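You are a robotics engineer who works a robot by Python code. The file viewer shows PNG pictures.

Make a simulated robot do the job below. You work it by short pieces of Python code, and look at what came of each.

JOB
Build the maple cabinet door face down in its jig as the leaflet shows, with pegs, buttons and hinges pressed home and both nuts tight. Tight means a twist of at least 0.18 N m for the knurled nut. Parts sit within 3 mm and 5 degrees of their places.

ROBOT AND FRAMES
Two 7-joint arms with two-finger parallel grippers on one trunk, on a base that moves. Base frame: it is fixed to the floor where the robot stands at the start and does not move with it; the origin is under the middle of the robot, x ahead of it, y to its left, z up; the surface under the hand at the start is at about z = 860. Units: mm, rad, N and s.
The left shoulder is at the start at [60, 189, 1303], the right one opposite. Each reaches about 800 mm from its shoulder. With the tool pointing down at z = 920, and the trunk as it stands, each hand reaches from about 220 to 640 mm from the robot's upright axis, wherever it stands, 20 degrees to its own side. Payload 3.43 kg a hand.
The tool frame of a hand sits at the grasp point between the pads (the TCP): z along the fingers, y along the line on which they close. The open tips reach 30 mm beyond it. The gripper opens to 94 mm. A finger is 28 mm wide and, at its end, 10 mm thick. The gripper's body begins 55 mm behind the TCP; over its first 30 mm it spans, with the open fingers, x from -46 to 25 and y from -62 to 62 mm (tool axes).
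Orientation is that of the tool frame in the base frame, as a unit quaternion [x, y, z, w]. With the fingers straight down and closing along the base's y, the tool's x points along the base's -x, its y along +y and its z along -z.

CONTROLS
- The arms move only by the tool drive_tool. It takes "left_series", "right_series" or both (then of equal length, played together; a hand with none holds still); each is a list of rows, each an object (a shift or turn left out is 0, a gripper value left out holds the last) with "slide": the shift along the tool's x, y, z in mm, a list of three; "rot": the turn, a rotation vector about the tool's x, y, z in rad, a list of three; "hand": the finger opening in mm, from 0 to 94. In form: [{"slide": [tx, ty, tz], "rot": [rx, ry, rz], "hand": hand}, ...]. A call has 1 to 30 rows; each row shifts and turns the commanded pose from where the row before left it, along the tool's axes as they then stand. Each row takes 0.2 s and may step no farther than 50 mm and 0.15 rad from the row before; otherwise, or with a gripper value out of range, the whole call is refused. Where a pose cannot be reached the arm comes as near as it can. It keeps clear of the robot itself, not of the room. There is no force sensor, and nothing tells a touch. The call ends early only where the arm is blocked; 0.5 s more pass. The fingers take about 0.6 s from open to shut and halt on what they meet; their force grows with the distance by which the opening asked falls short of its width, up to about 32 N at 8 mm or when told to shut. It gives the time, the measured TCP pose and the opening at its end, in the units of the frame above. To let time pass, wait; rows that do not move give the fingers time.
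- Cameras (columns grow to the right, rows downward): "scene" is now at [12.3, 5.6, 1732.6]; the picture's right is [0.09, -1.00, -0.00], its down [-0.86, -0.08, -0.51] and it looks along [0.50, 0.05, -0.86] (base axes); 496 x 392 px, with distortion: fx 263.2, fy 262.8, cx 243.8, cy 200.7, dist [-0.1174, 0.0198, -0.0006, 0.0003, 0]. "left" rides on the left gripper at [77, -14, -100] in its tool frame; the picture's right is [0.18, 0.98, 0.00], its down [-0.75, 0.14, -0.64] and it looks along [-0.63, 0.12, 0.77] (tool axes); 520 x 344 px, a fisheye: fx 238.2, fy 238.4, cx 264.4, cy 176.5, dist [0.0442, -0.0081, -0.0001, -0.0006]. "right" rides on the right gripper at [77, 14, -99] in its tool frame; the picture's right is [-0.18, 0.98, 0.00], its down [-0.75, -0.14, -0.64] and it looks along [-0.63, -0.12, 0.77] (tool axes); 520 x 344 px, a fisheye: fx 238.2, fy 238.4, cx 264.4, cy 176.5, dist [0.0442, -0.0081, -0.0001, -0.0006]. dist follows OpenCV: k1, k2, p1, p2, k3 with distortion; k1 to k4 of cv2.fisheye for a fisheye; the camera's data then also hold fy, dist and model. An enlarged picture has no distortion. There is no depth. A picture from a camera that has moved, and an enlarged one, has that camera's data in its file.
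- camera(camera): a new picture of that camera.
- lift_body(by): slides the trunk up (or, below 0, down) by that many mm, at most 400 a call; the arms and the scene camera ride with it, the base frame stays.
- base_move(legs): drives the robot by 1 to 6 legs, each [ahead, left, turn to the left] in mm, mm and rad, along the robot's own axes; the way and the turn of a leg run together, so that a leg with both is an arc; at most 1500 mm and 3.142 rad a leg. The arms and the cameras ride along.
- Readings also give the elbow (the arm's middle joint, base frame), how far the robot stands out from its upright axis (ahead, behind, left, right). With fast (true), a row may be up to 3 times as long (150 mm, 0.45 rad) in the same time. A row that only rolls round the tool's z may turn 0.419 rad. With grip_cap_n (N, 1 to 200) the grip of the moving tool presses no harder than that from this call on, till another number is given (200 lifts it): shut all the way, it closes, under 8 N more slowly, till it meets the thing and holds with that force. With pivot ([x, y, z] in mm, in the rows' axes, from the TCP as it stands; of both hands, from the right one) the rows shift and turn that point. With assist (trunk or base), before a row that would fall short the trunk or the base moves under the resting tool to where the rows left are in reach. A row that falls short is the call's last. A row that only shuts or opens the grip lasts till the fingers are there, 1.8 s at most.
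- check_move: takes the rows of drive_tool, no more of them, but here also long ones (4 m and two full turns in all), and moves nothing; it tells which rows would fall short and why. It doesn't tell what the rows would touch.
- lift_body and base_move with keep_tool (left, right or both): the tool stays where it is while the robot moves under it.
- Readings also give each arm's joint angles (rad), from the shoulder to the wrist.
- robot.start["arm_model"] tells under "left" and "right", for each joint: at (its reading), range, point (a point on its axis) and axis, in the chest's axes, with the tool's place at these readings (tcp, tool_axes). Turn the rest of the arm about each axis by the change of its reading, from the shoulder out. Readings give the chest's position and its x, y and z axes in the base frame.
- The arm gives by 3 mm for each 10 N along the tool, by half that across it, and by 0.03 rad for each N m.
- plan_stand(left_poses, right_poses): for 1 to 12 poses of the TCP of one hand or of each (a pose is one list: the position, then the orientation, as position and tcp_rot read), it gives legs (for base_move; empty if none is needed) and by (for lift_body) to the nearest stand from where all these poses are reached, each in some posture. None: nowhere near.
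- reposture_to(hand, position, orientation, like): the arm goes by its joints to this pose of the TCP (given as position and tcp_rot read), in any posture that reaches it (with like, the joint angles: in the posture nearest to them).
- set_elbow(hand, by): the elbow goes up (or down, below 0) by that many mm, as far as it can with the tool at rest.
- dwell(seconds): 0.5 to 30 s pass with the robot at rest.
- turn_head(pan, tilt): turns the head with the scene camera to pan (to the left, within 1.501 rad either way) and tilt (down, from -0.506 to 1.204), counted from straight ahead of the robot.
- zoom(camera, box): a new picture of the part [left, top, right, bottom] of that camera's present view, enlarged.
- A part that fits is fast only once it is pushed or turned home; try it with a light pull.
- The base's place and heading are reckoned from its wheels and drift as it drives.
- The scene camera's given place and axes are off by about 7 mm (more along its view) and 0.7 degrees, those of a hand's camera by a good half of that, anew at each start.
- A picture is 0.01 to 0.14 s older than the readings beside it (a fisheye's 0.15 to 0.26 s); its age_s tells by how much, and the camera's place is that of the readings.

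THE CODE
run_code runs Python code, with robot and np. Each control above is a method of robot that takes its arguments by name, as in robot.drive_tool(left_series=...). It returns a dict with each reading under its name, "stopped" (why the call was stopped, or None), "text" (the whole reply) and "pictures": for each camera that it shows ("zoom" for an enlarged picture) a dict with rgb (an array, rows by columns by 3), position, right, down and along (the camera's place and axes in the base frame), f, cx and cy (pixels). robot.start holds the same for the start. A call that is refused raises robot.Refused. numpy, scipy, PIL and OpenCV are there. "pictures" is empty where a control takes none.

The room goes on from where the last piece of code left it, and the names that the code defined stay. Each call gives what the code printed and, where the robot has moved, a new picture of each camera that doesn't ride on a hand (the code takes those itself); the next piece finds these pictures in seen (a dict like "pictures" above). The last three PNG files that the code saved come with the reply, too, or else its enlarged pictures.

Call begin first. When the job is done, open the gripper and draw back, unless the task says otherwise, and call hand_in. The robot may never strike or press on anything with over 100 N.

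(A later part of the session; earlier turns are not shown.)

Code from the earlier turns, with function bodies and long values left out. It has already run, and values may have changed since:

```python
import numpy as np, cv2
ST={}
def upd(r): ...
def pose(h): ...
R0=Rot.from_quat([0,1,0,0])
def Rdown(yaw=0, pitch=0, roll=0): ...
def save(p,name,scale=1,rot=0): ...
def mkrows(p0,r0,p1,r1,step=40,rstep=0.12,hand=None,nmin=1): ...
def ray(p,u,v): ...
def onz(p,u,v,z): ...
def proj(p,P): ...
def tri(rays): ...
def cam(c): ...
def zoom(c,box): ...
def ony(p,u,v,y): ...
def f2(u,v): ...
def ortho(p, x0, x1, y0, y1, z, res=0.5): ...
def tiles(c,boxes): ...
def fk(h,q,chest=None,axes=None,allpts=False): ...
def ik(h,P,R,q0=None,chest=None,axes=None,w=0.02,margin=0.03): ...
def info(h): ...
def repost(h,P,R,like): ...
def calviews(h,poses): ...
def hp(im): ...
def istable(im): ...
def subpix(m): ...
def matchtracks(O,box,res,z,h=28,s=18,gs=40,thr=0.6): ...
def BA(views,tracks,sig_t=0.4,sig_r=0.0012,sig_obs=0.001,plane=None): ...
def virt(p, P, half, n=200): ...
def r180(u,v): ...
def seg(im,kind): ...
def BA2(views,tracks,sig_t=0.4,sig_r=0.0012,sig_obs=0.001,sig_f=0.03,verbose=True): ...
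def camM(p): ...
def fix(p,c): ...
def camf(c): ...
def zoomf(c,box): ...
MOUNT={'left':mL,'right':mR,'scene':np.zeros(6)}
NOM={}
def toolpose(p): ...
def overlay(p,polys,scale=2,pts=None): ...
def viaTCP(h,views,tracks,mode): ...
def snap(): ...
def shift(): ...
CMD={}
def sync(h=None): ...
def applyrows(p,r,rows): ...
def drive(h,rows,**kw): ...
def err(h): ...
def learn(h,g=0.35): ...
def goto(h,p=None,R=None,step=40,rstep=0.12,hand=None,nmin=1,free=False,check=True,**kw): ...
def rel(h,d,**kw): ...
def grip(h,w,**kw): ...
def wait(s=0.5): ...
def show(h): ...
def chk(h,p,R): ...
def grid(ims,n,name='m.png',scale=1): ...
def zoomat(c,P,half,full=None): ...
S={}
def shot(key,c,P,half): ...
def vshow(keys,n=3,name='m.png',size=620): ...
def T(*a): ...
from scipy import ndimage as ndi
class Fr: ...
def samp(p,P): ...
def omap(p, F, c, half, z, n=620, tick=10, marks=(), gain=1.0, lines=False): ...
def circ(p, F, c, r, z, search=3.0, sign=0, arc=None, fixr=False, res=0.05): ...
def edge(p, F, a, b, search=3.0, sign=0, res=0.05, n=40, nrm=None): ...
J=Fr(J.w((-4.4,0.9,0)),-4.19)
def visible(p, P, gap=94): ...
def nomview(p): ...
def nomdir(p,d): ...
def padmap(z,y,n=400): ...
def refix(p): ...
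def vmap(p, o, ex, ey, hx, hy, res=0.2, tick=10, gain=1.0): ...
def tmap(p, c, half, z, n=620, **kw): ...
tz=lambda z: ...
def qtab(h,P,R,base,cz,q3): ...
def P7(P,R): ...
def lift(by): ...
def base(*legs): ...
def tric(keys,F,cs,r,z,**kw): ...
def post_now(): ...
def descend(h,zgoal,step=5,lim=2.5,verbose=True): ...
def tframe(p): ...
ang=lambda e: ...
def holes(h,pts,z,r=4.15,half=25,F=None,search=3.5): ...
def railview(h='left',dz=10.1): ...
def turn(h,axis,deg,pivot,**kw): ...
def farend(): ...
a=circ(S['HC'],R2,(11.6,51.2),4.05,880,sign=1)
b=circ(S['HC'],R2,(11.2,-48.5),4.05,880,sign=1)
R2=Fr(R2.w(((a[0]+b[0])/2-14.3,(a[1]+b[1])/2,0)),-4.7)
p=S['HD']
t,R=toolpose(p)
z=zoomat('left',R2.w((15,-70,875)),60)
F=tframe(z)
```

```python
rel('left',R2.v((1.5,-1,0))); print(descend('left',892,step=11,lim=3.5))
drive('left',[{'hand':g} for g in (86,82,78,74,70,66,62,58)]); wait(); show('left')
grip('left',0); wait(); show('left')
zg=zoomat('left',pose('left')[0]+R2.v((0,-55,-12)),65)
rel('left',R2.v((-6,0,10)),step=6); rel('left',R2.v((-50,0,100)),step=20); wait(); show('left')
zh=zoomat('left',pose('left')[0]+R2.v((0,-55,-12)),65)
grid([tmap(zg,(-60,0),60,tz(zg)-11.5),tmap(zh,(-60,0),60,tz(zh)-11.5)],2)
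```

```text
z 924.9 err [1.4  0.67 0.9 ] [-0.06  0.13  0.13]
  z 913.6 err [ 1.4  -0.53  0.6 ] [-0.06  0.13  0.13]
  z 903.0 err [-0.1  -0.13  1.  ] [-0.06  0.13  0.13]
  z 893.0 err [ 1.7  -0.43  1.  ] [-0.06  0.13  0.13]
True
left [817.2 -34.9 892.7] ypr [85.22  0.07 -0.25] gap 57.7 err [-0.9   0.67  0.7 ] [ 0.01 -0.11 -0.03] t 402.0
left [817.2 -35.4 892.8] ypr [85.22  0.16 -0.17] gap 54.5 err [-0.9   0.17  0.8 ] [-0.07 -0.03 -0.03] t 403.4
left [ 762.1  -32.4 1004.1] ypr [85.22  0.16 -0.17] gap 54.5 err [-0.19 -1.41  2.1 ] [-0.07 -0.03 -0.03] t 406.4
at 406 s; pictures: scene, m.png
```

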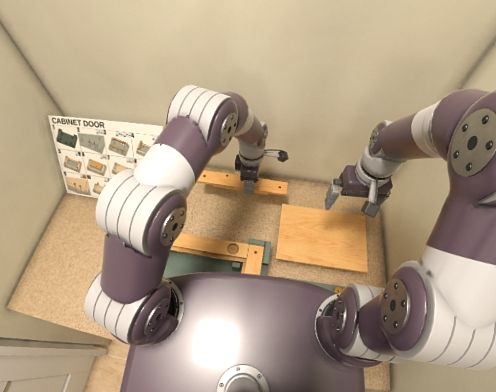

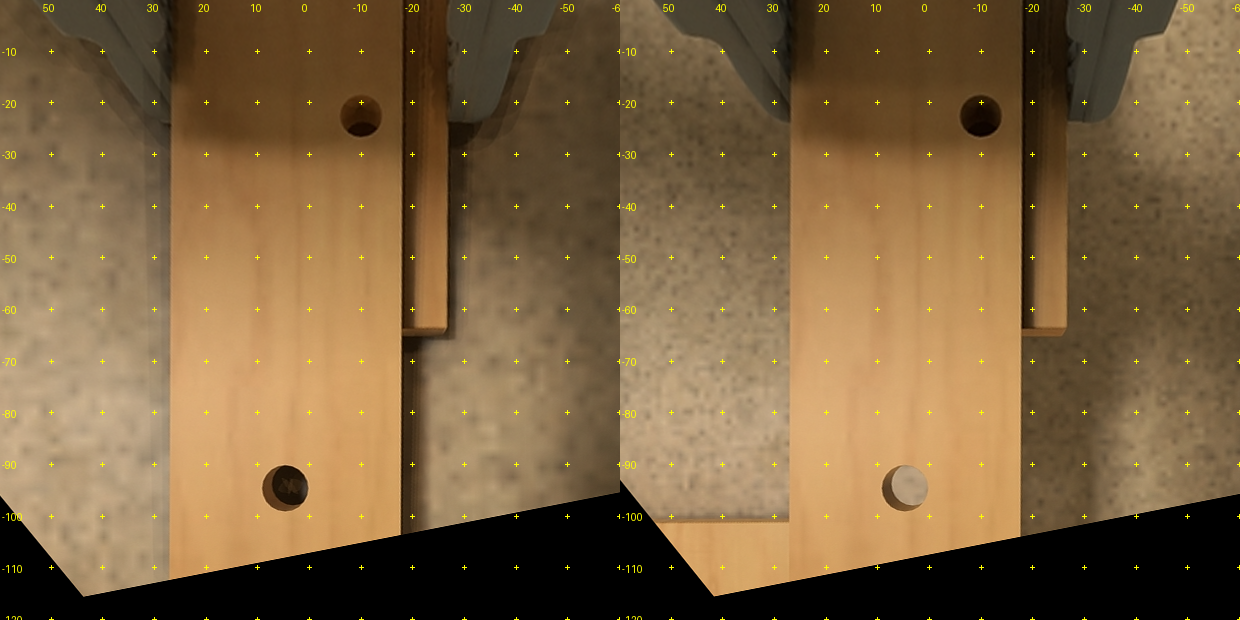

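```python
goto('left',[720,-10,1100],step=25)
base((-233,148,0)); lift(-85)
goto('left',J.w((20,60,1010)),free=True,step=25)
goto('left',None,Rdown(-4.25),rstep=0.08,free=True)
goto('left',J.w((-25,162.6,1005)),step=25,free=True)
goto('left',J.w((-25,162.6,962)),step=15); wait(); show('left'); info('left')
z=railview()
goto('right',J.w((100,-120,1070)),Rdown(40),free=True)
goto('right',J.w((130,70,1050)),Rdown(85),free=True); wait(); show('right'); info('right')
shot('G4','right',J.w((115,167,935)),55)
grid([tmap(z,(-85,0),40,tz(z)-12.2),tmap(z,(-85,0),40,923.5),omap(S['G4'],J,(115,167),45,tz(z)-12.2)],3)
```

```text
base [45.2, 90.7, 0.005] None
chest [45.0, 91.3, 1180.1] None
left [429.2 276.7 963.7] ypr [-4.36  0.23 -0.01] gap 54.5 err [0.3  0.69 1.7 ] [ 0.07  0.13 -0.18] t 421.4
   q [-0.017, 0.248, 0.667, 1.815, 0.002, 0.414, -0.061] elbow [291.1, 279.8, 1402.9] chest [45.6, 92.3, 1180.9] out [434.0, 249.0, 261.0, 287.0]
Traceback (most recent call last):
  File "code79", line 10, in <module>
    goto('right',J.w((130,70,1050)),Rdown(85),free=True); wait(); show('right'); info('right')
    ~~~~^^^^^^^^^^^^^^^^^^^^^^^^^^^^^^^^^^^^^^^^^^^^^^^^
RuntimeError: right hand would fall short: row 4, 5, 6, 7 (row 4: joint 6 at its end (1 is at the shoulder); short by 6.0 mm and 0.017 rad; the last pose is in reach with the trunk moved by 100.0 mm; with assist the robot looks for a place from which the rows are in reach)
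at 424 s; pictures: scene, 994_zoom.png
```

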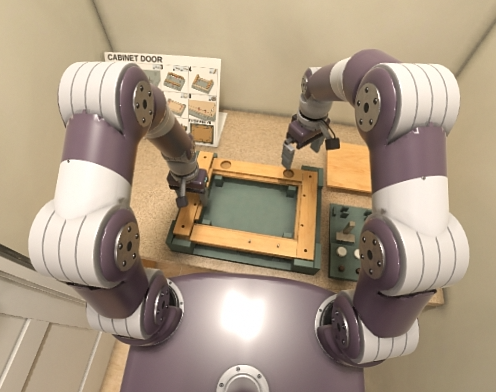

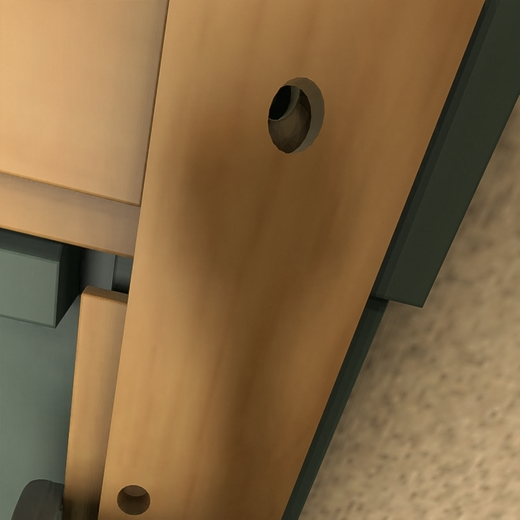

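```python
goto('right',J.w((0,-250,1080)),Rdown(0),free=True); wait()
z=railview(); zw=zoomat('left',pose('left')[0]+J.v((0,30,-40)),90); F=tframe(zw)
grid([tmap(z,(-85,0),40,tz(z)-12.2),tmap(z,(-85,0),40,923.5),tmap(zw,(-10,30),70,913.5)],3)
```

```text
at 426 s; pictures: scene, m.png
```

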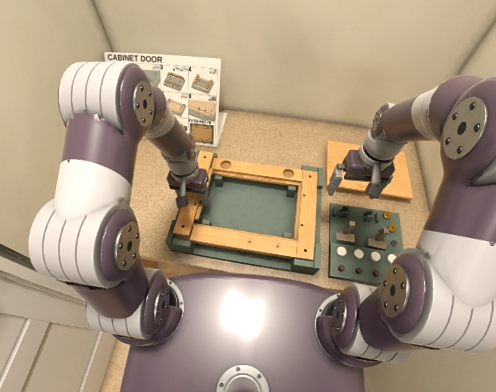

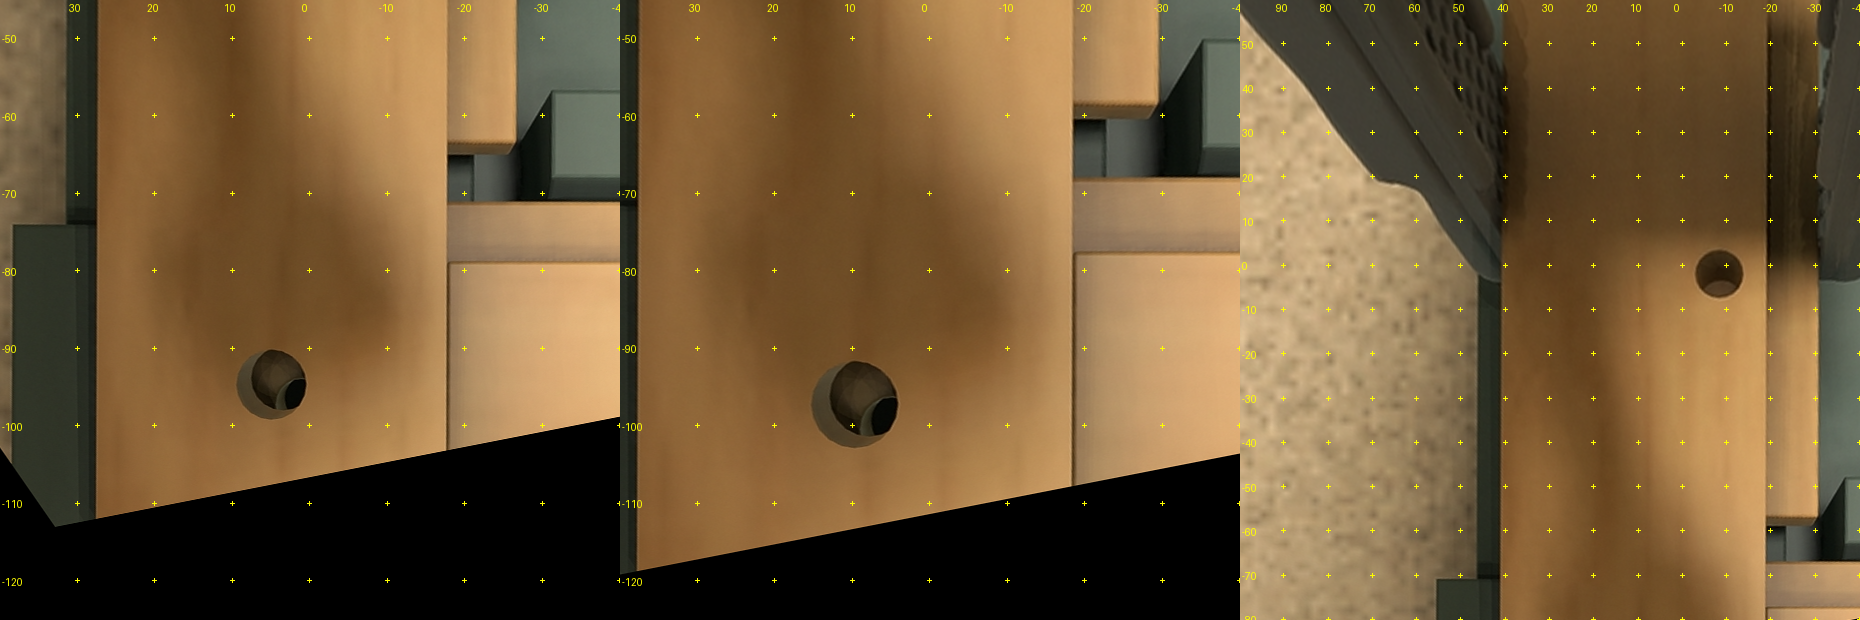

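```python
e1=edge(zw,F,(-68,46.2,913.5),(-8,46.2,913.5),2); e2=edge(zw,F,(-105,27.4,tz(zw)-12.2),(-30,27.4,tz(zw)-12.2),2); e3=edge(zw,F,(-68,-40,923.5),(-68,-22,923.5),2)
sl=lambda e:np.degrees(np.arctan2(e[1][1]-e[0][1],e[1][0]-e[0][0]))
print(e1,e2,sl(e1),sl(e2))
zs=zoomat('left',pose('left')[0]+J.v((-70,-90,-40)),70); Fs=tframe(zs); e3=edge(zs,Fs,(-77.8,-140,933.5),(-77.8,-25,933.5),2.5); print(e3,ang(e3))
```

```text
(array([-68.  ,  46.56, 913.5 ]), array([ -8. ,  46.3, 913.5]), 0.02, 1.0) (array([-105.  ,   27.4 ,  951.65]), array([-30.  ,  27.4 , 951.65]), 0.05, 0.82) -0.24023495055637908 -2.714073328182201e-15
(array([ -78.33, -140.  ,  933.5 ]), array([-78.3, -25. , 933.5]), 0.02, 0.97) -0.017745456218100832
at 426 s; pictures: 1008_zoom.png
```

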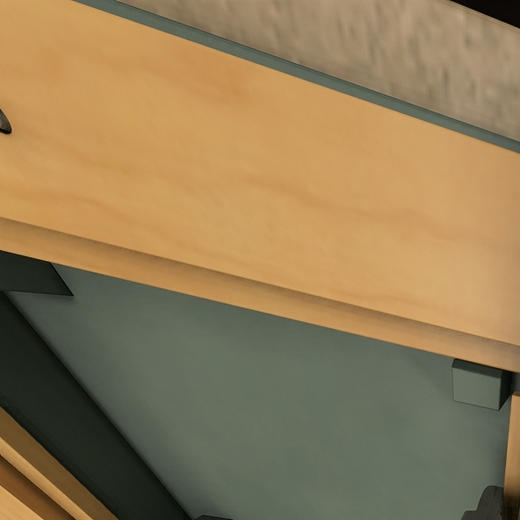

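```python
rel('left',J.v((-3.5,0.3,0)))
piv=CMD['left'][0]+J.v((-61.4,0,-32.2))
turn('left',J.v((0,1,0)),-2.0,piv,nmin=2); turn('left',(0,0,1),-0.1,piv); wait(); show('left')
def nearinfo():
    z=railview(); F=tframe(z); t,R=toolpose(z)
    hole=F.l(t+R.apply([94.6,4.7,12.2])); end=F.l(t+R.apply([61.4,-22,32.2])); inner=F.l(t+R.apply([90,-17.9,22.2]))
    e=edge(z,F,(-62,-42,923.5),(-62,-30,923.5),5,sign=1); e2=edge(z,F,(-100,-19.8,933.5),(-80,-19.8,933.5),1.6,sign=-1)
    print('lower end',end,'stile edge x',e and e[0][0],'| rail inner',inner,'shoulder',e2 and e2[0][1]); return z
z=nearinfo()
descend('left',CMD['left'][0][2]-10.5,step=3.5); z1=nearinfo()
grid([tmap(z,(-85,0),40,923.5),tmap(z1,(-85,0),40,923.5)],2)
```

```text
left [424.5 277.  965.3] ypr [-4.13 -1.84 -0.16] gap 54.5 err [0.23 0.45 1.18] [-0.09  0.08  0.15] t 428.2
lower end [-60.28 -22.07 931.56] stile edge x -62.72089284096139 | rail inner [-89.2  -17.95 940.58] shoulder -18.40194078545473
  z 959.7 err [ 0.43 -0.45 -0.92] [-0.09  0.08  0.15]
  z 958.1 err [0.43 0.55 0.98] [0.03 0.07 0.04]
  z 955.4 err [ 0.93 -0.45  1.78] [0.03 0.07 0.04]
lower end [-60.29 -22.03 920.65] stile edge x -62.41645423217936 | rail inner [-89.21 -17.92 929.68] shoulder -18.40319326263181
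at 432 s; pictures: scene, m.png
```

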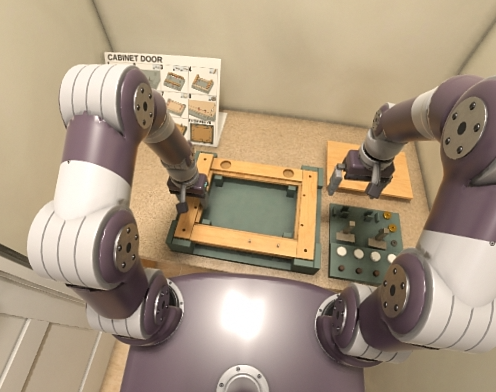

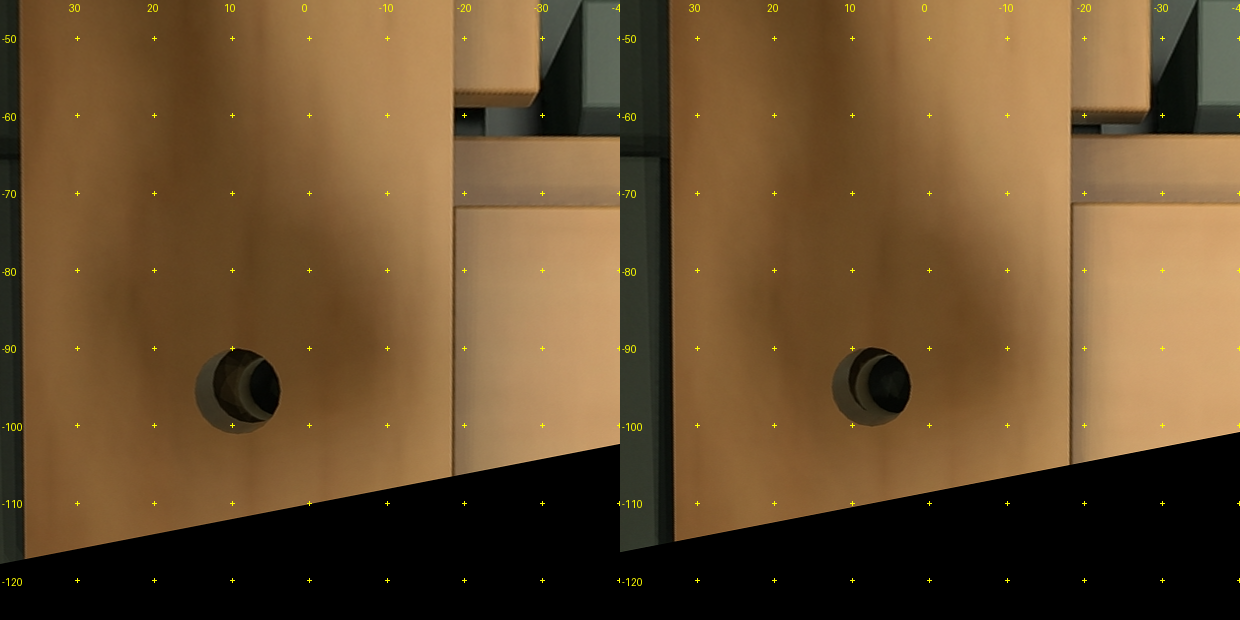

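```python
rel('left',J.v((-1.6,0.4,-1.5)),nmin=2); wait(); show('left'); z=nearinfo()
p,r=CMD['left']; piv=p+r.apply([61.4,0,32.2])
for i in range(2):
    turn('left',J.v((0,1,0)),1.0,piv,nmin=2); wait(); show('left')
print(descend('left',942.5,step=2.5,lim=2.8)); z1=nearinfo()
sz=zoomf('scene',[175,140,245,195])
grid([tmap(z1,(-85,0),40,933.5),cv2.resize(sz['rgb'],None,fx=1.6,fy=1.6)],2)
```

```text
left [423.2 277.5 953.3] ypr [-4.24 -1.84 -0.05] gap 54.5 err [0.5  0.44 1.18] [0.03 0.07 0.04] t 432.9
lower end [-60.24 -22.08 919.29] stile edge x -61.39683934448178 | rail inner [-89.17 -17.96 928.27] shoulder -18.341594336057003
left [424.  277.1 951.5] ypr [-4.24 -1.14  0.27] gap 54.5 err [0.71 0.08 0.43] [ 0.33 -0.25  0.04] t 434.2
left [424.2 275.8 950.7] ypr [-4.24  0.    0.11] gap 54.5 err [ 0.34 -1.18  0.7 ] [ 0.18 -0.1   0.04] t 435.7
  z 948.4 err [-0.16 -0.98  0.9 ] [ 0.18 -0.1   0.04]
  z 945.8 err [-1.26  0.22  0.8 ] [ 0.07 -0.1  -0.08]
  z 945.8 err [-1.26  0.12  3.3 ] [-0.05 -0.21 -0.08]
False
lower end [-61.36 -22.05 914.06] stile edge x -61.71351333077754 | rail inner [-89.97 -17.94 924.02] shoulder -18.434378663309477
at 440 s; pictures: scene, m.png
```

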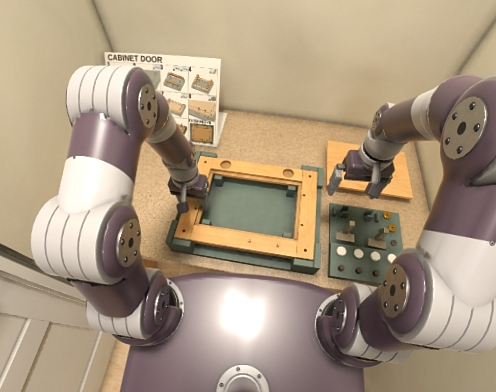

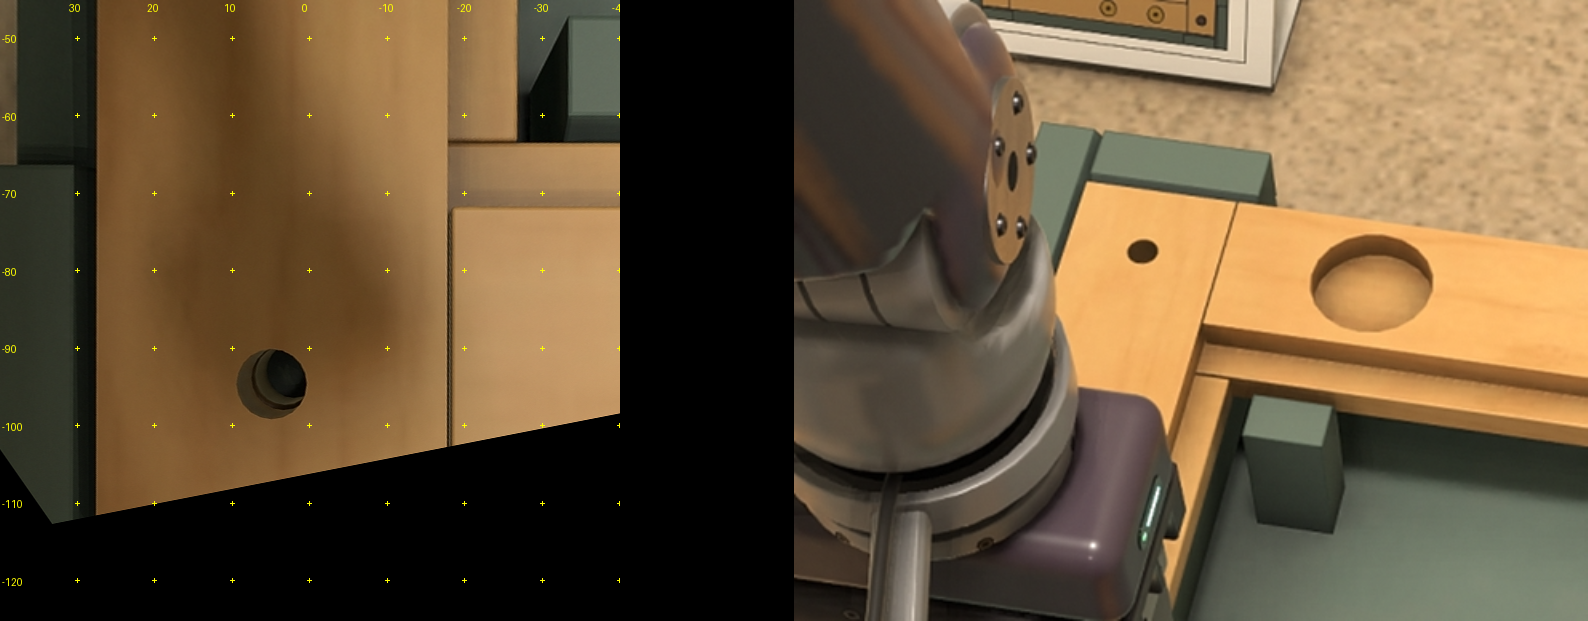

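```python
rel('left',J.v((0.8,0,2.5))); wait(); grip('left',72); wait()
rel('left',(0,0,50),step=15,free=True)
def CAMT(h): 
    t,R=NOM[h]; return t+R.apply(MOUNT[h][:3])
def above(h,P,yaw,z):
    # put the hand's camera straight above P
    R=Rdown(yaw); c=R.apply(CAMT(h)); return np.array([P[0]-c[0],P[1]-c[1],z]),R
def lookhole(h,c,yaw,zt=1000):
    P=J.w((c[0],c[1],933.5)); goto(h,*above(h,P,yaw,zt),free=True); wait()
    z=zoomat(h,P,18); return z
HV={}
HV['NL']=lookhole('left',(-122.7,167.2),-4)
HV['FL']=lookhole('left',(122.7,167.2),-94)
goto('left',[380,380,1060],Rdown(0),free=True)
HV['NR']=lookhole('right',(-122.7,-167.2),-4)
HV['FR']=lookhole('right',(122.7,-167.2),86)
CP=dict(NL=(-122.7,167.2),FL=(122.7,167.2),NR=(-122.7,-167.2),FR=(122.7,-167.2))
grid([omap(HV[k],J,CP[k],10,933.5,450,tick=2,gain=1.3) for k in CP],4)
for k in CP: print(k,J.l(HV[k]['position']))
```

```text
NL [-122.28  167.85 1105.77]
FL [ 125.76  165.56 1103.04]
NR [-121.48 -166.06 1109.63]
FR [ 124.53 -167.42 1110.12]
at 458 s; pictures: scene, m.png
```

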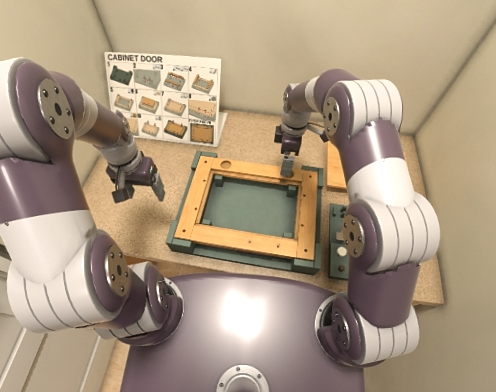

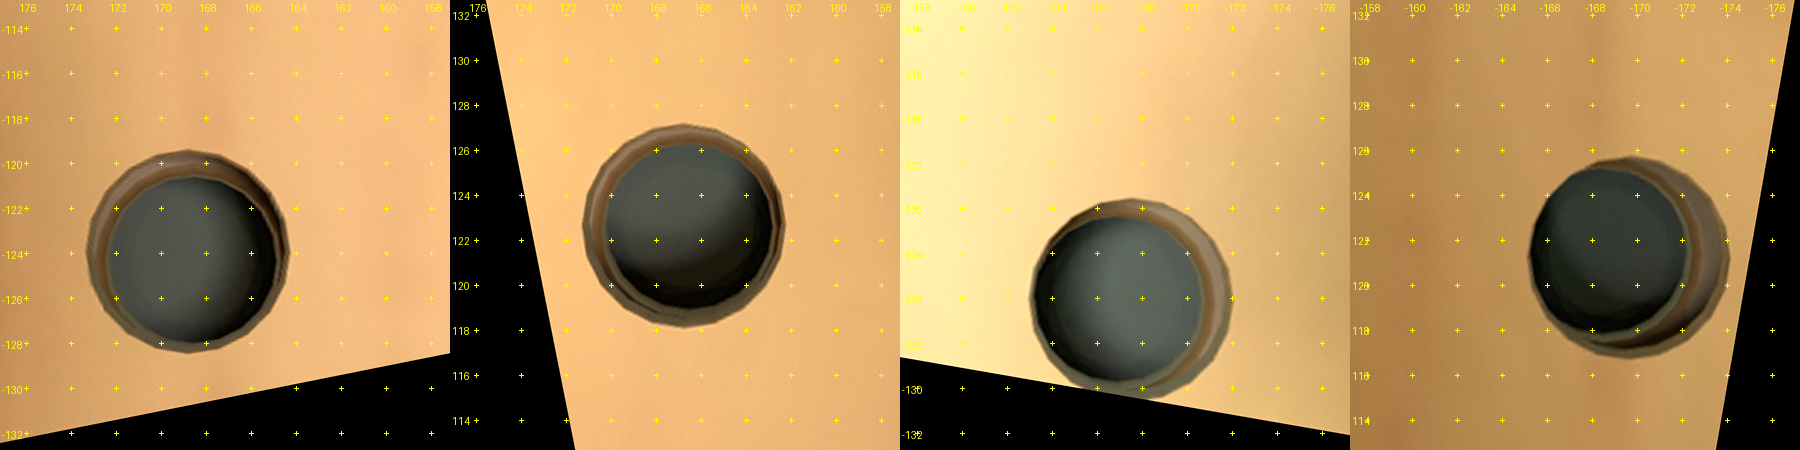

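```python
goto('right',[450,-130,1050],Rdown(40),free=True); goto('right',[400,-200,1050],Rdown(0),free=True)
goto('left',[400,330,1070],Rdown(0),free=True)
base((-65,189,0)); show('left'); show('right')
PG=Fr((280.7,-155.7),-4.19)
goto('right',PG.w((25,-40,1010)),Rdown(-94.2),free=True); wait(); show('right'); info('right')
shot('P1','right',PG.w((20,-50,885)),90)
goto('right',PG.w((40,-50,1010)),Rdown(-4.2),free=True); wait(); show('right'); info('right')
shot('P2','right',PG.w((20,-50,885)),90)
grid([omap(S['P1'],PG,(20,-50),80,890),omap(S['P2'],PG,(20,-50),80,890),virt(S['P1'],PG.w((25,-50,885)),45,620)['rgb']],3)
```

```text
base [-23.2, 277.5, 0.01] None
left [ 332.   518.2 1069.8] ypr [ 0.46  0.12 -0.11] gap 72.8 err [0. 0. 0.] [0. 0. 0.] t 465.3
right [ 334.5  -10.7 1050.1] ypr [ 0.23 -0.11 -0.  ] gap 93.9 err [0. 0. 0.] [0. 0. 0.] t 465.3
right [ 303.  -199.  1009.8] ypr [-94.13   0.15  -0.33] gap 93.9 err [ 0.15 -1.03 -0.13] [0.11 0.21 0.1 ] t 469.6
   q [0.836, 0.36, 0.49, 1.632, -0.005, 0.665, 0.82] elbow [174.1, -55.2, 1407.1] chest [-21.6, 277.0, 1179.5] out [404.0, 259.0, 287.0, 535.0]
right [ 317.6 -208.9 1008.3] ypr [-4.24  0.1  -0.35] gap 93.9 err [ 0.43 -0.27 -1.11] [-0.26  0.04 -0.07] t 473.3
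   q [0.826, 0.407, 0.471, 1.574, -0.007, 0.688, -0.74] elbow [182.8, -62.0, 1402.0] chest [-21.5, 276.9, 1179.5] out [404.0, 259.0, 287.0, 552.0]
at 473 s; pictures: scene, m.png
```

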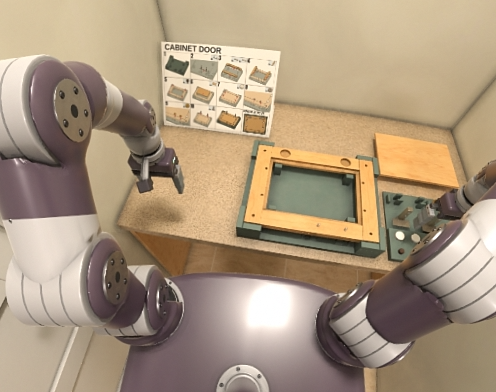

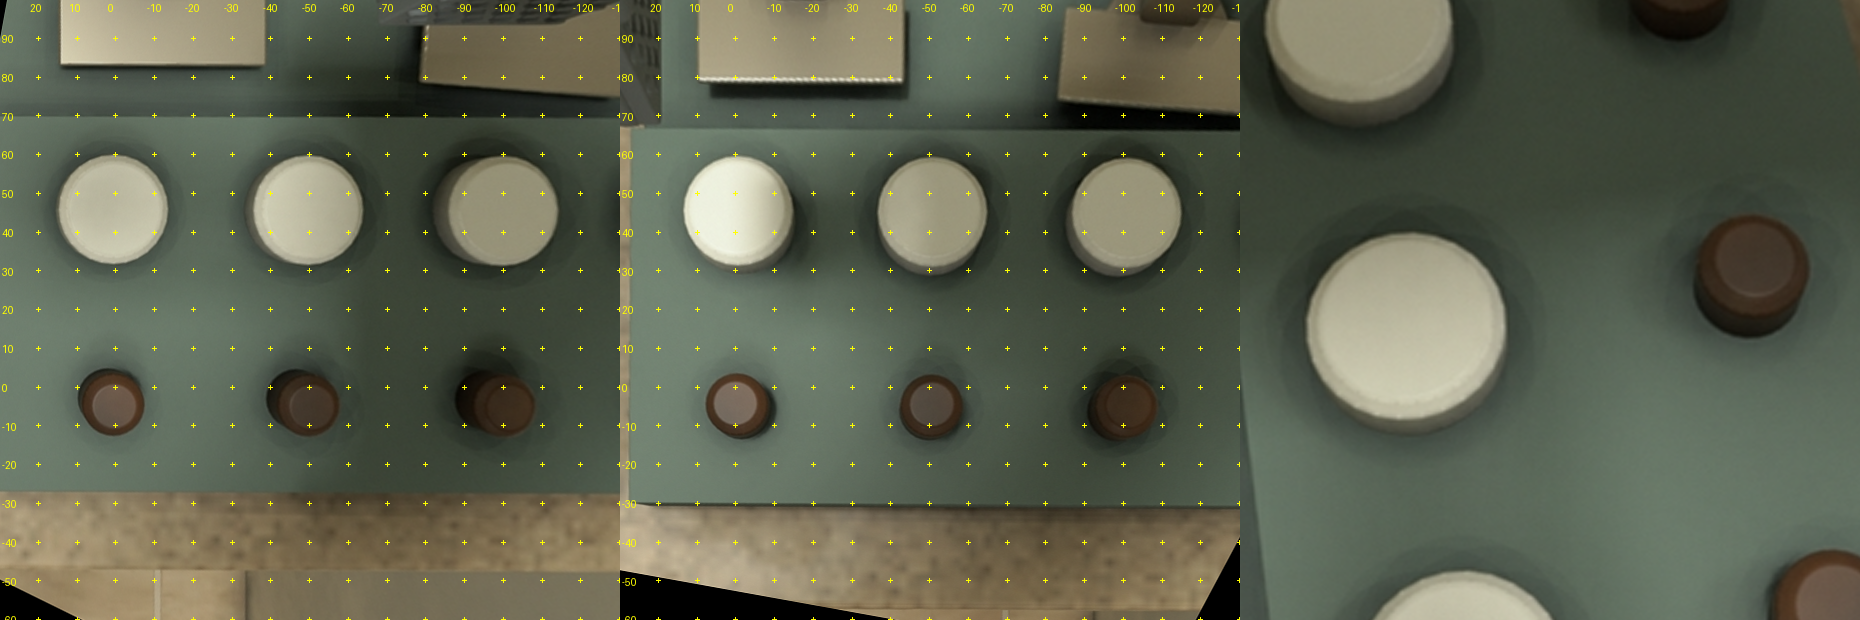

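```python
lib8=r'''
def tz(p): return toolpose(p)[0][2]
def tframe(p):
    t,R=toolpose(p); return Fr(t,(R*R0.inv()).as_euler('ZYX',degrees=True)[0])
def blob(p,P,half,kind,n=200):
    w=virt(p,P,half,n); f=cv2.GaussianBlur(w['rgb'].astype(np.float32),(0,0),1.0)+1
    m=(f[...,0]/f[...,1]>{'b':0.93,'n':1.05,'p':1.03}[kind])&w['ok']
    m=ndi.binary_opening(ndi.binary_fill_holes(m),iterations=2); lab,k=ndi.label(m)
    if k==0: return None
    cs=np.array(ndi.center_of_mass(m,lab,range(1,k+1))); ar=ndi.sum(m,lab,range(1,k+1))*(2*half/n)**2
    d=np.linalg.norm(cs-(n-1)/2,axis=1)+1e3*(ar<80); i=d.argmin()
    return onz(w,cs[i][1],cs[i][0],P[2]),ar[i]
def relto(h,p,P,off,z=None,**kw):
    # move the hand so that world point P (as seen in picture p) comes to lie at 'off' (x up, y left) in the hand's map
    F=tframe(p); d=F.v(np.r_[F.l(P)[:2]-np.array(off,float),0])
    if z is not None: d[2]=z-CMD[h][0][2]
    return rel(h,d,**kw),d
'''
open('/workdir/lib8.py','w').write(lib8); exec(lib8)
PG=Fr(PG.w((-4.7,0,0)),-4.4)
def pickhead(P,kind,zc,zgrip,yaw,opening,off=-4,h='right'):
    P=np.array([P[0],P[1],zc]); R=Rdown(yaw); F=Fr(P,yaw)
    goto(h,F.w((-off,0,990)),R,hand=opening,free=True)
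    goto(h,F.w((-off,0,zgrip+28)),free=True,step=20); wait()
    z=zoomat(h,P,25); Q,ar=blob(z,P,22,kind); _,d=relto(h,z,Q,(off,0),zgrip+14,step=8); wait(); print('first look',Q,round(ar),d)
    z=zoomat(h,Q,25); Q,ar=blob(z,Q,22,kind); _,d=relto(h,z,Q,(off,0),zgrip,step=7); wait(); print('second',Q,round(ar),d); show(h)
    return Q
Q=pickhead(PG.w((0,0,0)),'p',885.7,912.3,-4.3,36)
z0=zoomat('right',Q,25)
grip('right',0); wait(); show('right'); z1=zoomat('right',Q,25)
rel('right',(0,0,30),step=6); wait(); show('right'); rel('right',(0,0,50),step=25); wait()
t,R=pose('right'); z2=zoomat('right',t+R.apply([4,0,35]),25)
def tvert(p,hx=18,c=(0,32),y=0,res=0.08,gain=1.5):
    # the plane through tool x = c[0], facing the camera: right = tool -y, up = tool -z
    t,R=toolpose(p); return vmap(p,t+R.apply([c[0],y,c[1]]),R.apply([0,-1,0]),R.apply([0,0,-1]),hx,25,res,5,gain)
grid([tmap(z0,(-4,0),20,890.8,tick=5,gain=1.5),tmap(z1,(-4,0),20,890.8,tick=5,gain=1.5),tvert(z2,c=(4,35))],3)
```

```text
first look [ 278.54 -156.89  885.7 ] 239 [  0.96  -1.57 -13.65]
second [ 277.91 -156.66  885.7 ] 243 [ -0.03   0.6  -14.  ]
right [ 280.7 -155.8  912.5] ypr [-4.13  0.12  0.11] gap 36.4 err [-0.2   0.91  0.2 ] [0.07 0.01 0.07] t 478.5
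right [ 282.6 -157.   913. ] ypr [-4.13  0.23  0.11] gap 14.3 err [ 1.7  -0.29  0.7 ] [0.08 0.12 0.07] t 479.5
right [ 283.3 -156.   943.6] ypr [-4.13  0.23  0.11] gap 14.3 err [2.4  0.71 1.3 ] [0.08 0.12 0.07] t 481.4
at 483 s; pictures: scene, m.png
```

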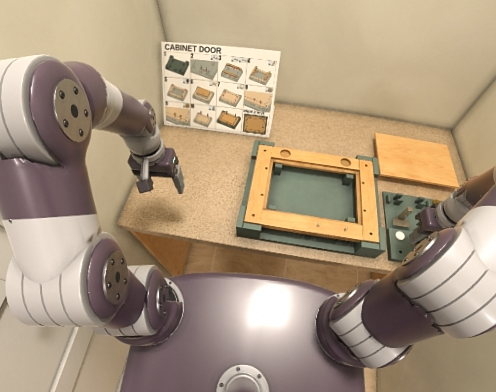

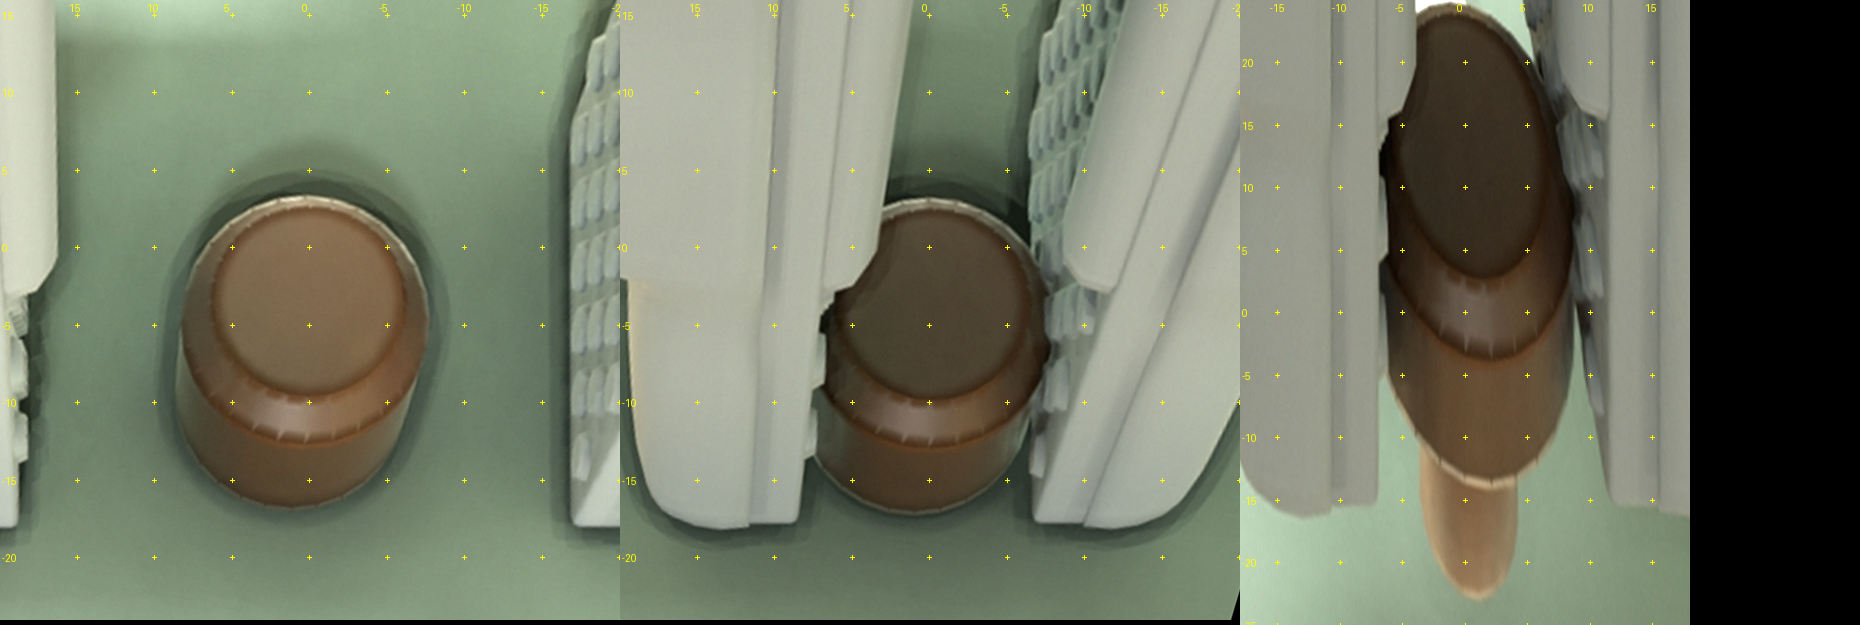

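```python
def findhole(h,P,r,search=5,half=22):
    z=zoomat(h,P,half); F=tframe(z); c=F.l(P)
    # coarse: darkest blob, then circle fit
    im=omap(z,F,c,12,P[2],120,tick=1000).astype(np.float32).sum(2); im[im<8]=np.median(im); im[:12,:]=np.median(im); 
    k=np.hypot(*np.mgrid[-30:31,-30:31])*0.2; K=(k<r-0.4)/np.sum(k<r-0.4)-((k>r+0.3)&(k<r+1.5))/np.sum((k>r+0.3)&(k<r+1.5))
    m=cv2.filter2D(np.log(im+20),-1,K.astype(np.float32),borderType=cv2.BORDER_REPLICATE); s=int(search/0.2); m=m[60-s:60+s,60-s:60+s]
    i,j=np.unravel_index(m.argmin(),m.shape); c=c[:2]-np.array([i-s+0.5,j-s+0.5])*0.2
    o=circ(z,F,c,r,P[2],search=1.2,sign=1,fixr=True)
    return z,F.w((o[0],o[1],P[2])),o
goto('right',[300,-150,1025],free=True)
goto('right',J.w((-122.7+4,167.2,1025)),Rdown(-4.3),free=True)
goto('right',J.w((-122.7+4,167.2,1003)),step=12); wait(); show('right'); info('right')
z,Hh,o=findhole('right',J.w((-122.7,167.2,933.5)),4.43,search=8); print(o,J.l(Hh))
grid([tmap(z,(-4,0),22,933.5,tick=5,gain=1.2,marks=[(o[0],o[1],4.43)])],1)
```

```text
right [ 336.6  287.4 1002.2] ypr [-4.24 -0.35 -0.1 ] gap 14.3 err [ 0.81 -0.05 -0.8 ] [-0.08 -0.22  0.04] t 487.8
   q [-0.579, 0.265, 0.548, 1.763, -0.009, 0.562, 0.668] elbow [191.5, 190.9, 1416.8] chest [-21.9, 278.6, 1179.7] out [413.0, 259.0, 288.0, 279.0]
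[-5.83  1.47  4.43  0.05  1.  ] [-122.79  168.77  933.5 ]
at 488 s; pictures: scene, m.png
```

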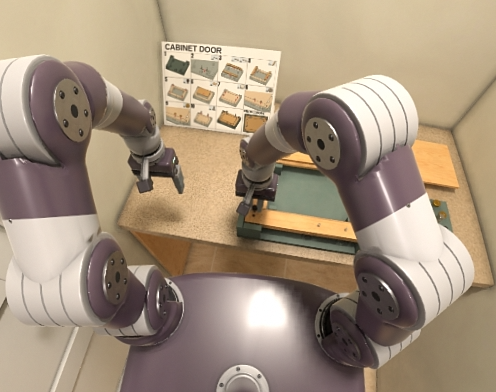

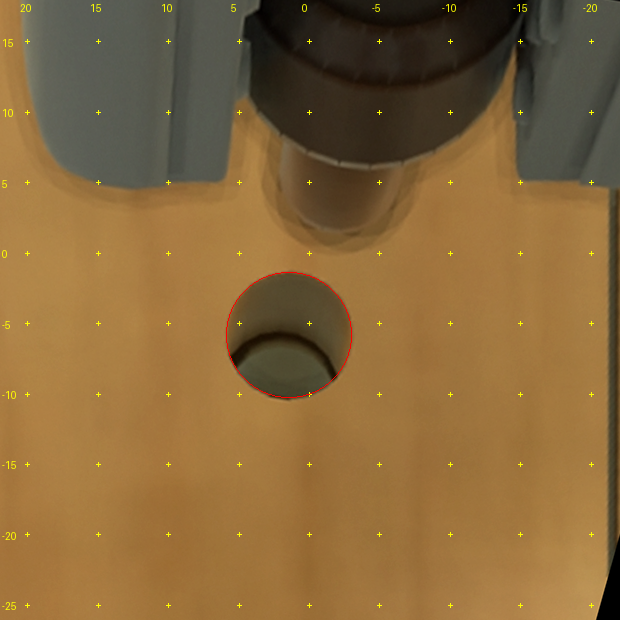

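```python
OFF=(-4.0,0.1)
relto('right',z,Hh,OFF,990,step=7); wait(); show('right')
z=zoomat('right',Hh,22); F=tframe(z); o=circ(z,F,(-4,0),4.43,933.5,search=2,sign=1,fixr=True,arc=(100,260)); print(o)
a=tmap(z,(-4,0),18,933.5,460,tick=5,gain=1.2,marks=[(o[0],o[1],4.43)])
if np.hypot(o[0]-OFF[0],o[1]-OFF[1])>0.6: relto('right',z,F.w((o[0],o[1],933.5)),OFF)
ok=descend('right',972,step=3,lim=2.5); print(ok)
z=zoomat('right',Hh,22)
grid([a,tmap(z,(-4,0),18,933.5,460,tick=5,gain=1.2)],2)
```

```text
right [335.  288.5 988.3] ypr [-4.24 -0.35 -0.1 ] gap 14.3 err [ 0.94 -0.45 -1.7 ] [-0.08 -0.22  0.04] t 489.1
[-4.24  0.03  4.43  0.    1.  ]
  z 986.6 err [ 1.24  0.95 -0.4 ] [-0.08 -0.22  0.04]
  z 982.9 err [ 3.14 -1.05 -1.1 ] [-0.08 -0.22  0.04]
  z 981.6 err [ 1.64 -0.45  0.6 ] [-0.08 -0.22  0.04]
  z 978.1 err [0.34 0.95 0.1 ] [-0.2  -0.33  0.04]
  z 976.3 err [ 0.34 -1.45  1.3 ] [-0.2  -0.22  0.04]
  z 973.7 err [ 0.94 -0.55  1.7 ] [-0.08 -0.22  0.04]
True
at 496 s; pictures: scene, m.png
```

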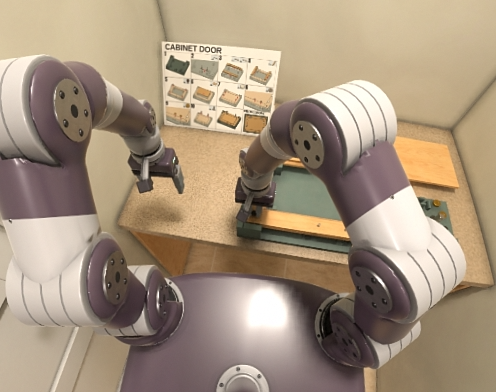

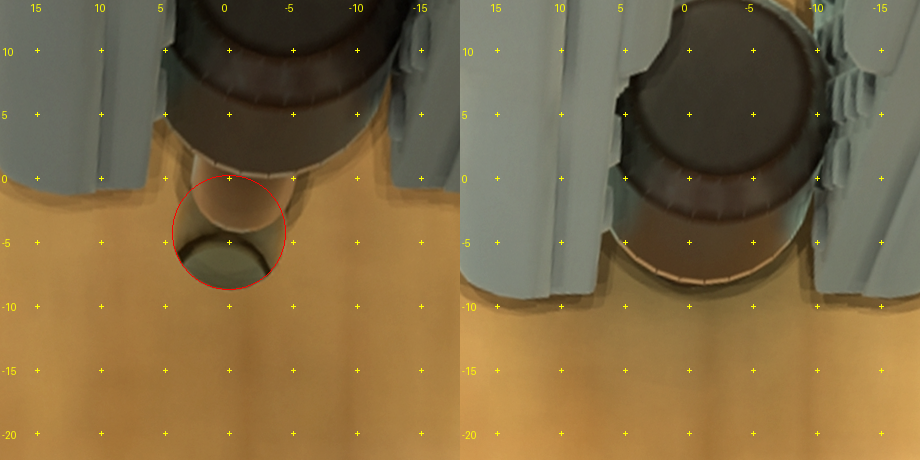

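```python
ok=descend('right',956,step=2,lim=8); print(ok)
z=zoomat('right',Hh,22)
grid([tmap(z1,(-4,0),18,tz(z1)-31.6,460,tick=5,gain=1.2),tmap(z,(-4,0),18,tz(z)-31.6,460,tick=5,gain=1.2)],2)
```

```text
z 971.2 err [0.14 0.25 1.2 ] [ 0.03 -0.34  0.04]
  z 969.7 err [ 0.74 -1.55  1.7 ] [ 0.03 -0.34  0.04]
  note: off by [ 2.14 -0.05  4.2 ] [-0.08 -0.11  0.04]
  z 970.2 err [ 2.14 -0.05  4.2 ] [-0.08 -0.11  0.04]
  note: off by [0.44 0.55 4.2 ] [-0.08 -0.11  0.04]
  z 968.2 err [0.44 0.55 4.2 ] [-0.08 -0.11  0.04]
  z 964.9 err [ 1.04 -0.35  2.9 ] [-0.08 -0.11  0.04]
  z 963.8 err [ 0.84 -0.25  3.8 ] [-0.08 -0.11  0.04]
  note: off by [ 0.84 -0.25  5.7 ] [ 0.04 -0.11  0.04]
  z 963.7 err [ 0.84 -0.25  5.7 ] [ 0.04 -0.11  0.04]
  note: off by [ 0.84 -0.25  7.7 ] [ 0.04 -0.11  0.04]
  z 963.7 err [ 0.84 -0.35  7.7 ] [0.04 0.   0.04]
True
at 505 s; pictures: scene, m.png
```

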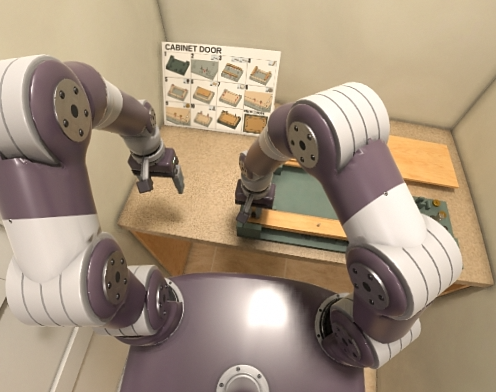

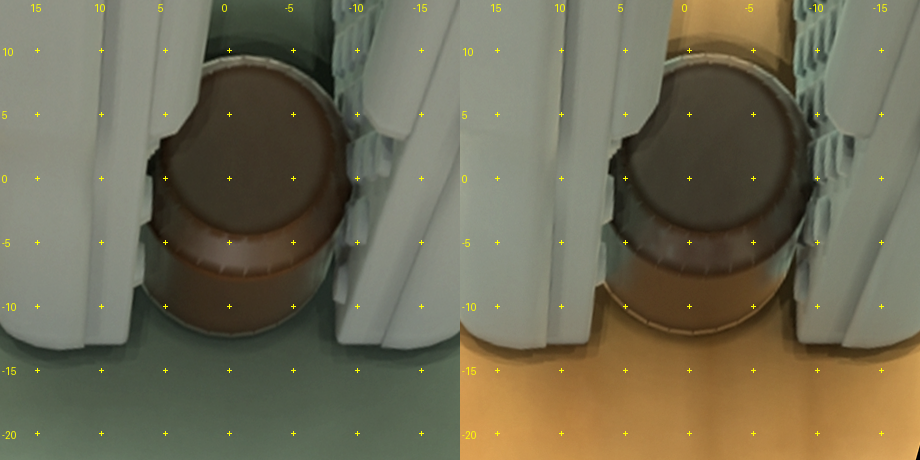

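```python
rel('right',(0,0,7.7),step=4); wait(); show('right'); 
rel('right',(0,0,3)); wait(); show('right')
rel('right',(0,0,-3)); grip('right',34); wait()
rel('right',(0,0,22),step=11); wait()
def presshead(h,ztop,over=11,off=(-4,0)):
    # closed fingertips on a head whose top is at ztop
    grip(h,0); wait()
    yaw=(CMD[h][1]*R0.inv()).as_euler('ZYX',degrees=True)[0]
    rel(h,Fr((0,0),yaw).v((off[0],off[1],ztop+33-CMD[h][0][2])),step=5); wait()
    zs=[]
    for d in (3,3,3,over-6):
        p,r=CMD[h]; drive(h,mkrows(p,r,p-[0,0,d],r,nmin=2)); wait(); zs.append((pose(h)[0][2],round(err(h)[0][2],1)))
    print('press (z, give):',zs)
    rel(h,(0,0,over+3),step=5); rel(h,(0,0,25),step=13); wait()
presshead('right',943.7)
grip('right',50); rel('right',J.v((-25,0,-5))); wait()
z=zoomat('right',Hh+[0,0,4],20)
goto('left',J.w((-60,330,975)),Rdown(-4),hand=94,free=True); wait(); zl=zoomat('left',Hh+[0,0,4],20)
grid([virt(z,Hh+[0,0,4],16,500)['rgb'],virt(zl,Hh+[0,0,4],16,500)['rgb']],2)
```

```text
right [335.  288.6 963.7] ypr [-4.24 -0.11  0.  ] gap 14.3 err [ 0.94 -0.35  0.  ] [0.04 0.   0.04] t 506.0
right [334.  289.6 965.4] ypr [-4.36 -0.11  0.  ] gap 14.3 err [-0.06  0.65 -1.3 ] [ 0.04  0.   -0.08] t 506.9
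press (z, give): [(np.float64(974.8), np.float64(1.1)), (np.float64(974.6), np.float64(3.9)), (np.float64(974.6), np.float64(6.9)), (np.float64(974.5), np.float64(11.8))]
at 523 s; pictures: scene, m.png
```

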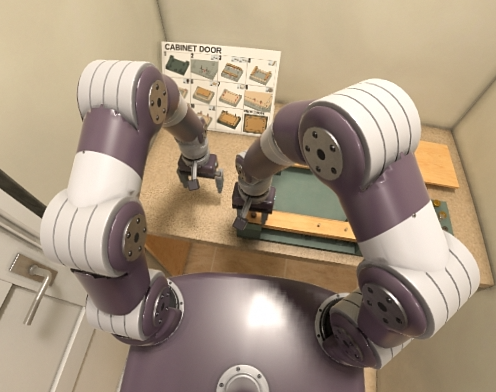

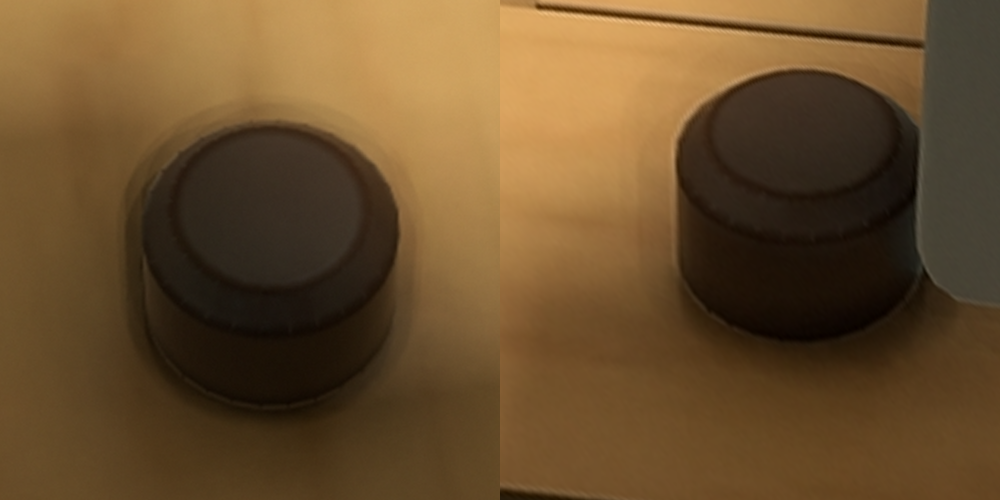

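```python
goto('left',[340,520,1070],Rdown(0),free=True)
def getpeg(i):
    goto('right',None if CMD['right'][0][2]>1015 else np.r_[CMD['right'][0][:2],1025],free=True)
    goto('right',PG.w((4,-50*i,1025)),Rdown(-4.3),free=True)
    Q=pickhead(PG.w((0,-50*i,0)),'p',886,912.6,-4.3,36)
    z0=zoomat('right',Q,25); Q,ar=blob(z0,Q,22,'p'); off=tframe(z0).l(Q)[:2]; print('peg at',off)
    grip('right',0); wait(); show('right'); z1=zoomat('right',Q,25)
    rel('right',(0,0,30),step=6); goto('right',np.r_[CMD['right'][0][:2],1025],step=30); wait(); show('right')
    t,R=pose('right'); z2=zoomat('right',t+R.apply([4,0,35]),25)
    return off,[tmap(z1,(-4,0),18,tz(z1)-31.6,400,tick=5,gain=1.3),tmap(z2,(-4,0),18,tz(z2)-31.6,400,tick=5,gain=1.3)]
def insert(c,off,r=4.43,zh=1003,zm=990,zin=972,zend=956,yaw=-4.3,F0=None,h='right'):
    F0=F0 or J; P=F0.w((c[0],c[1],933.5)); Y=Fr(P,yaw)
    goto(h,Y.w((-off[0],-off[1],1025)),Rdown(yaw),free=True)
    goto(h,Y.w((-off[0],-off[1],zh)),step=12); wait(); show(h); info(h)
    z,Hh,o=findhole(h,P,r,search=9); print('hole',o,F0.l(Hh)); ims=[tmap(z,(-4,0),18,933.5,400,tick=5,marks=[(o[0],o[1],r)])]
    if o[4]<0.6: return None,ims
    relto(h,z,Hh,off,zm,step=7); wait()
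    for k in range(3):
        z=zoomat(h,Hh,22); F=tframe(z); o=circ(z,F,off,r,933.5,search=2.5,sign=1,fixr=True,arc=(100,260)); print('  at mouth',o)
        if o is None or o[4]<0.6: return None,ims+[tmap(z,(-4,0),18,933.5,400,tick=5)]
        if np.hypot(o[0]-off[0],o[1]-off[1])<0.7: break
        relto(h,z,F.w((o[0],o[1],933.5)),off); wait()
    ims.append(tmap(z,(-4,0),18,933.5,400,tick=5,marks=[(o[0],o[1],r)]))
    ok=descend(h,zin,step=3,lim=3.5,verbose=False); print('entered',ok,pose(h)[0][2],err(h)[0])
    if not ok: return None,ims
    log=[]
    while CMD[h][0][2]>zend+0.01 and err(h)[0][2]<10:
        p,rr=CMD[h]; drive(h,mkrows(p,rr,p-[0,0,2],rr,nmin=2)); wait(); log.append((float(pose(h)[0][2]),round(float(err(h)[0][2]),1)))
    print(log); z=zoomat(h,Hh,22); ims.append(tmap(z,(-4,0),18,tz(z)-31.6,400,tick=5))
    return Hh,ims
off,ims=getpeg(1); grid(ims,2)
```

```text
note: off by [ 2.44 -3.98 -0.6 ] [-0.   -0.11  0.06]
first look [ 272.6  -205.37  886.  ] 234 [  2.    -0.65 -13.54]
second [ 273.96 -205.69  886.  ] 232 [  0.31  -0.28 -14.  ]
right [ 277.9 -205.7  913.1] ypr [-4.24  0.    0.  ] gap 35.8 err [-0.48  0.84  0.5 ] [ 0.   -0.    0.02] t 533.5
peg at [-4.32 -1.17]
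right [ 277.8 -205.4  912.5] ypr [-4.7   0.12  0.11] gap 14.5 err [-0.58  1.14 -0.1 ] [ 0.12  0.11 -0.43] t 534.6
right [ 276.7 -205.2 1025. ] ypr [-4.7   0.12  0.11] gap 14.5 err [-1.68  1.34  0.  ] [ 0.12  0.11 -0.43] t 537.6
at 538 s; pictures: scene, m.png
```

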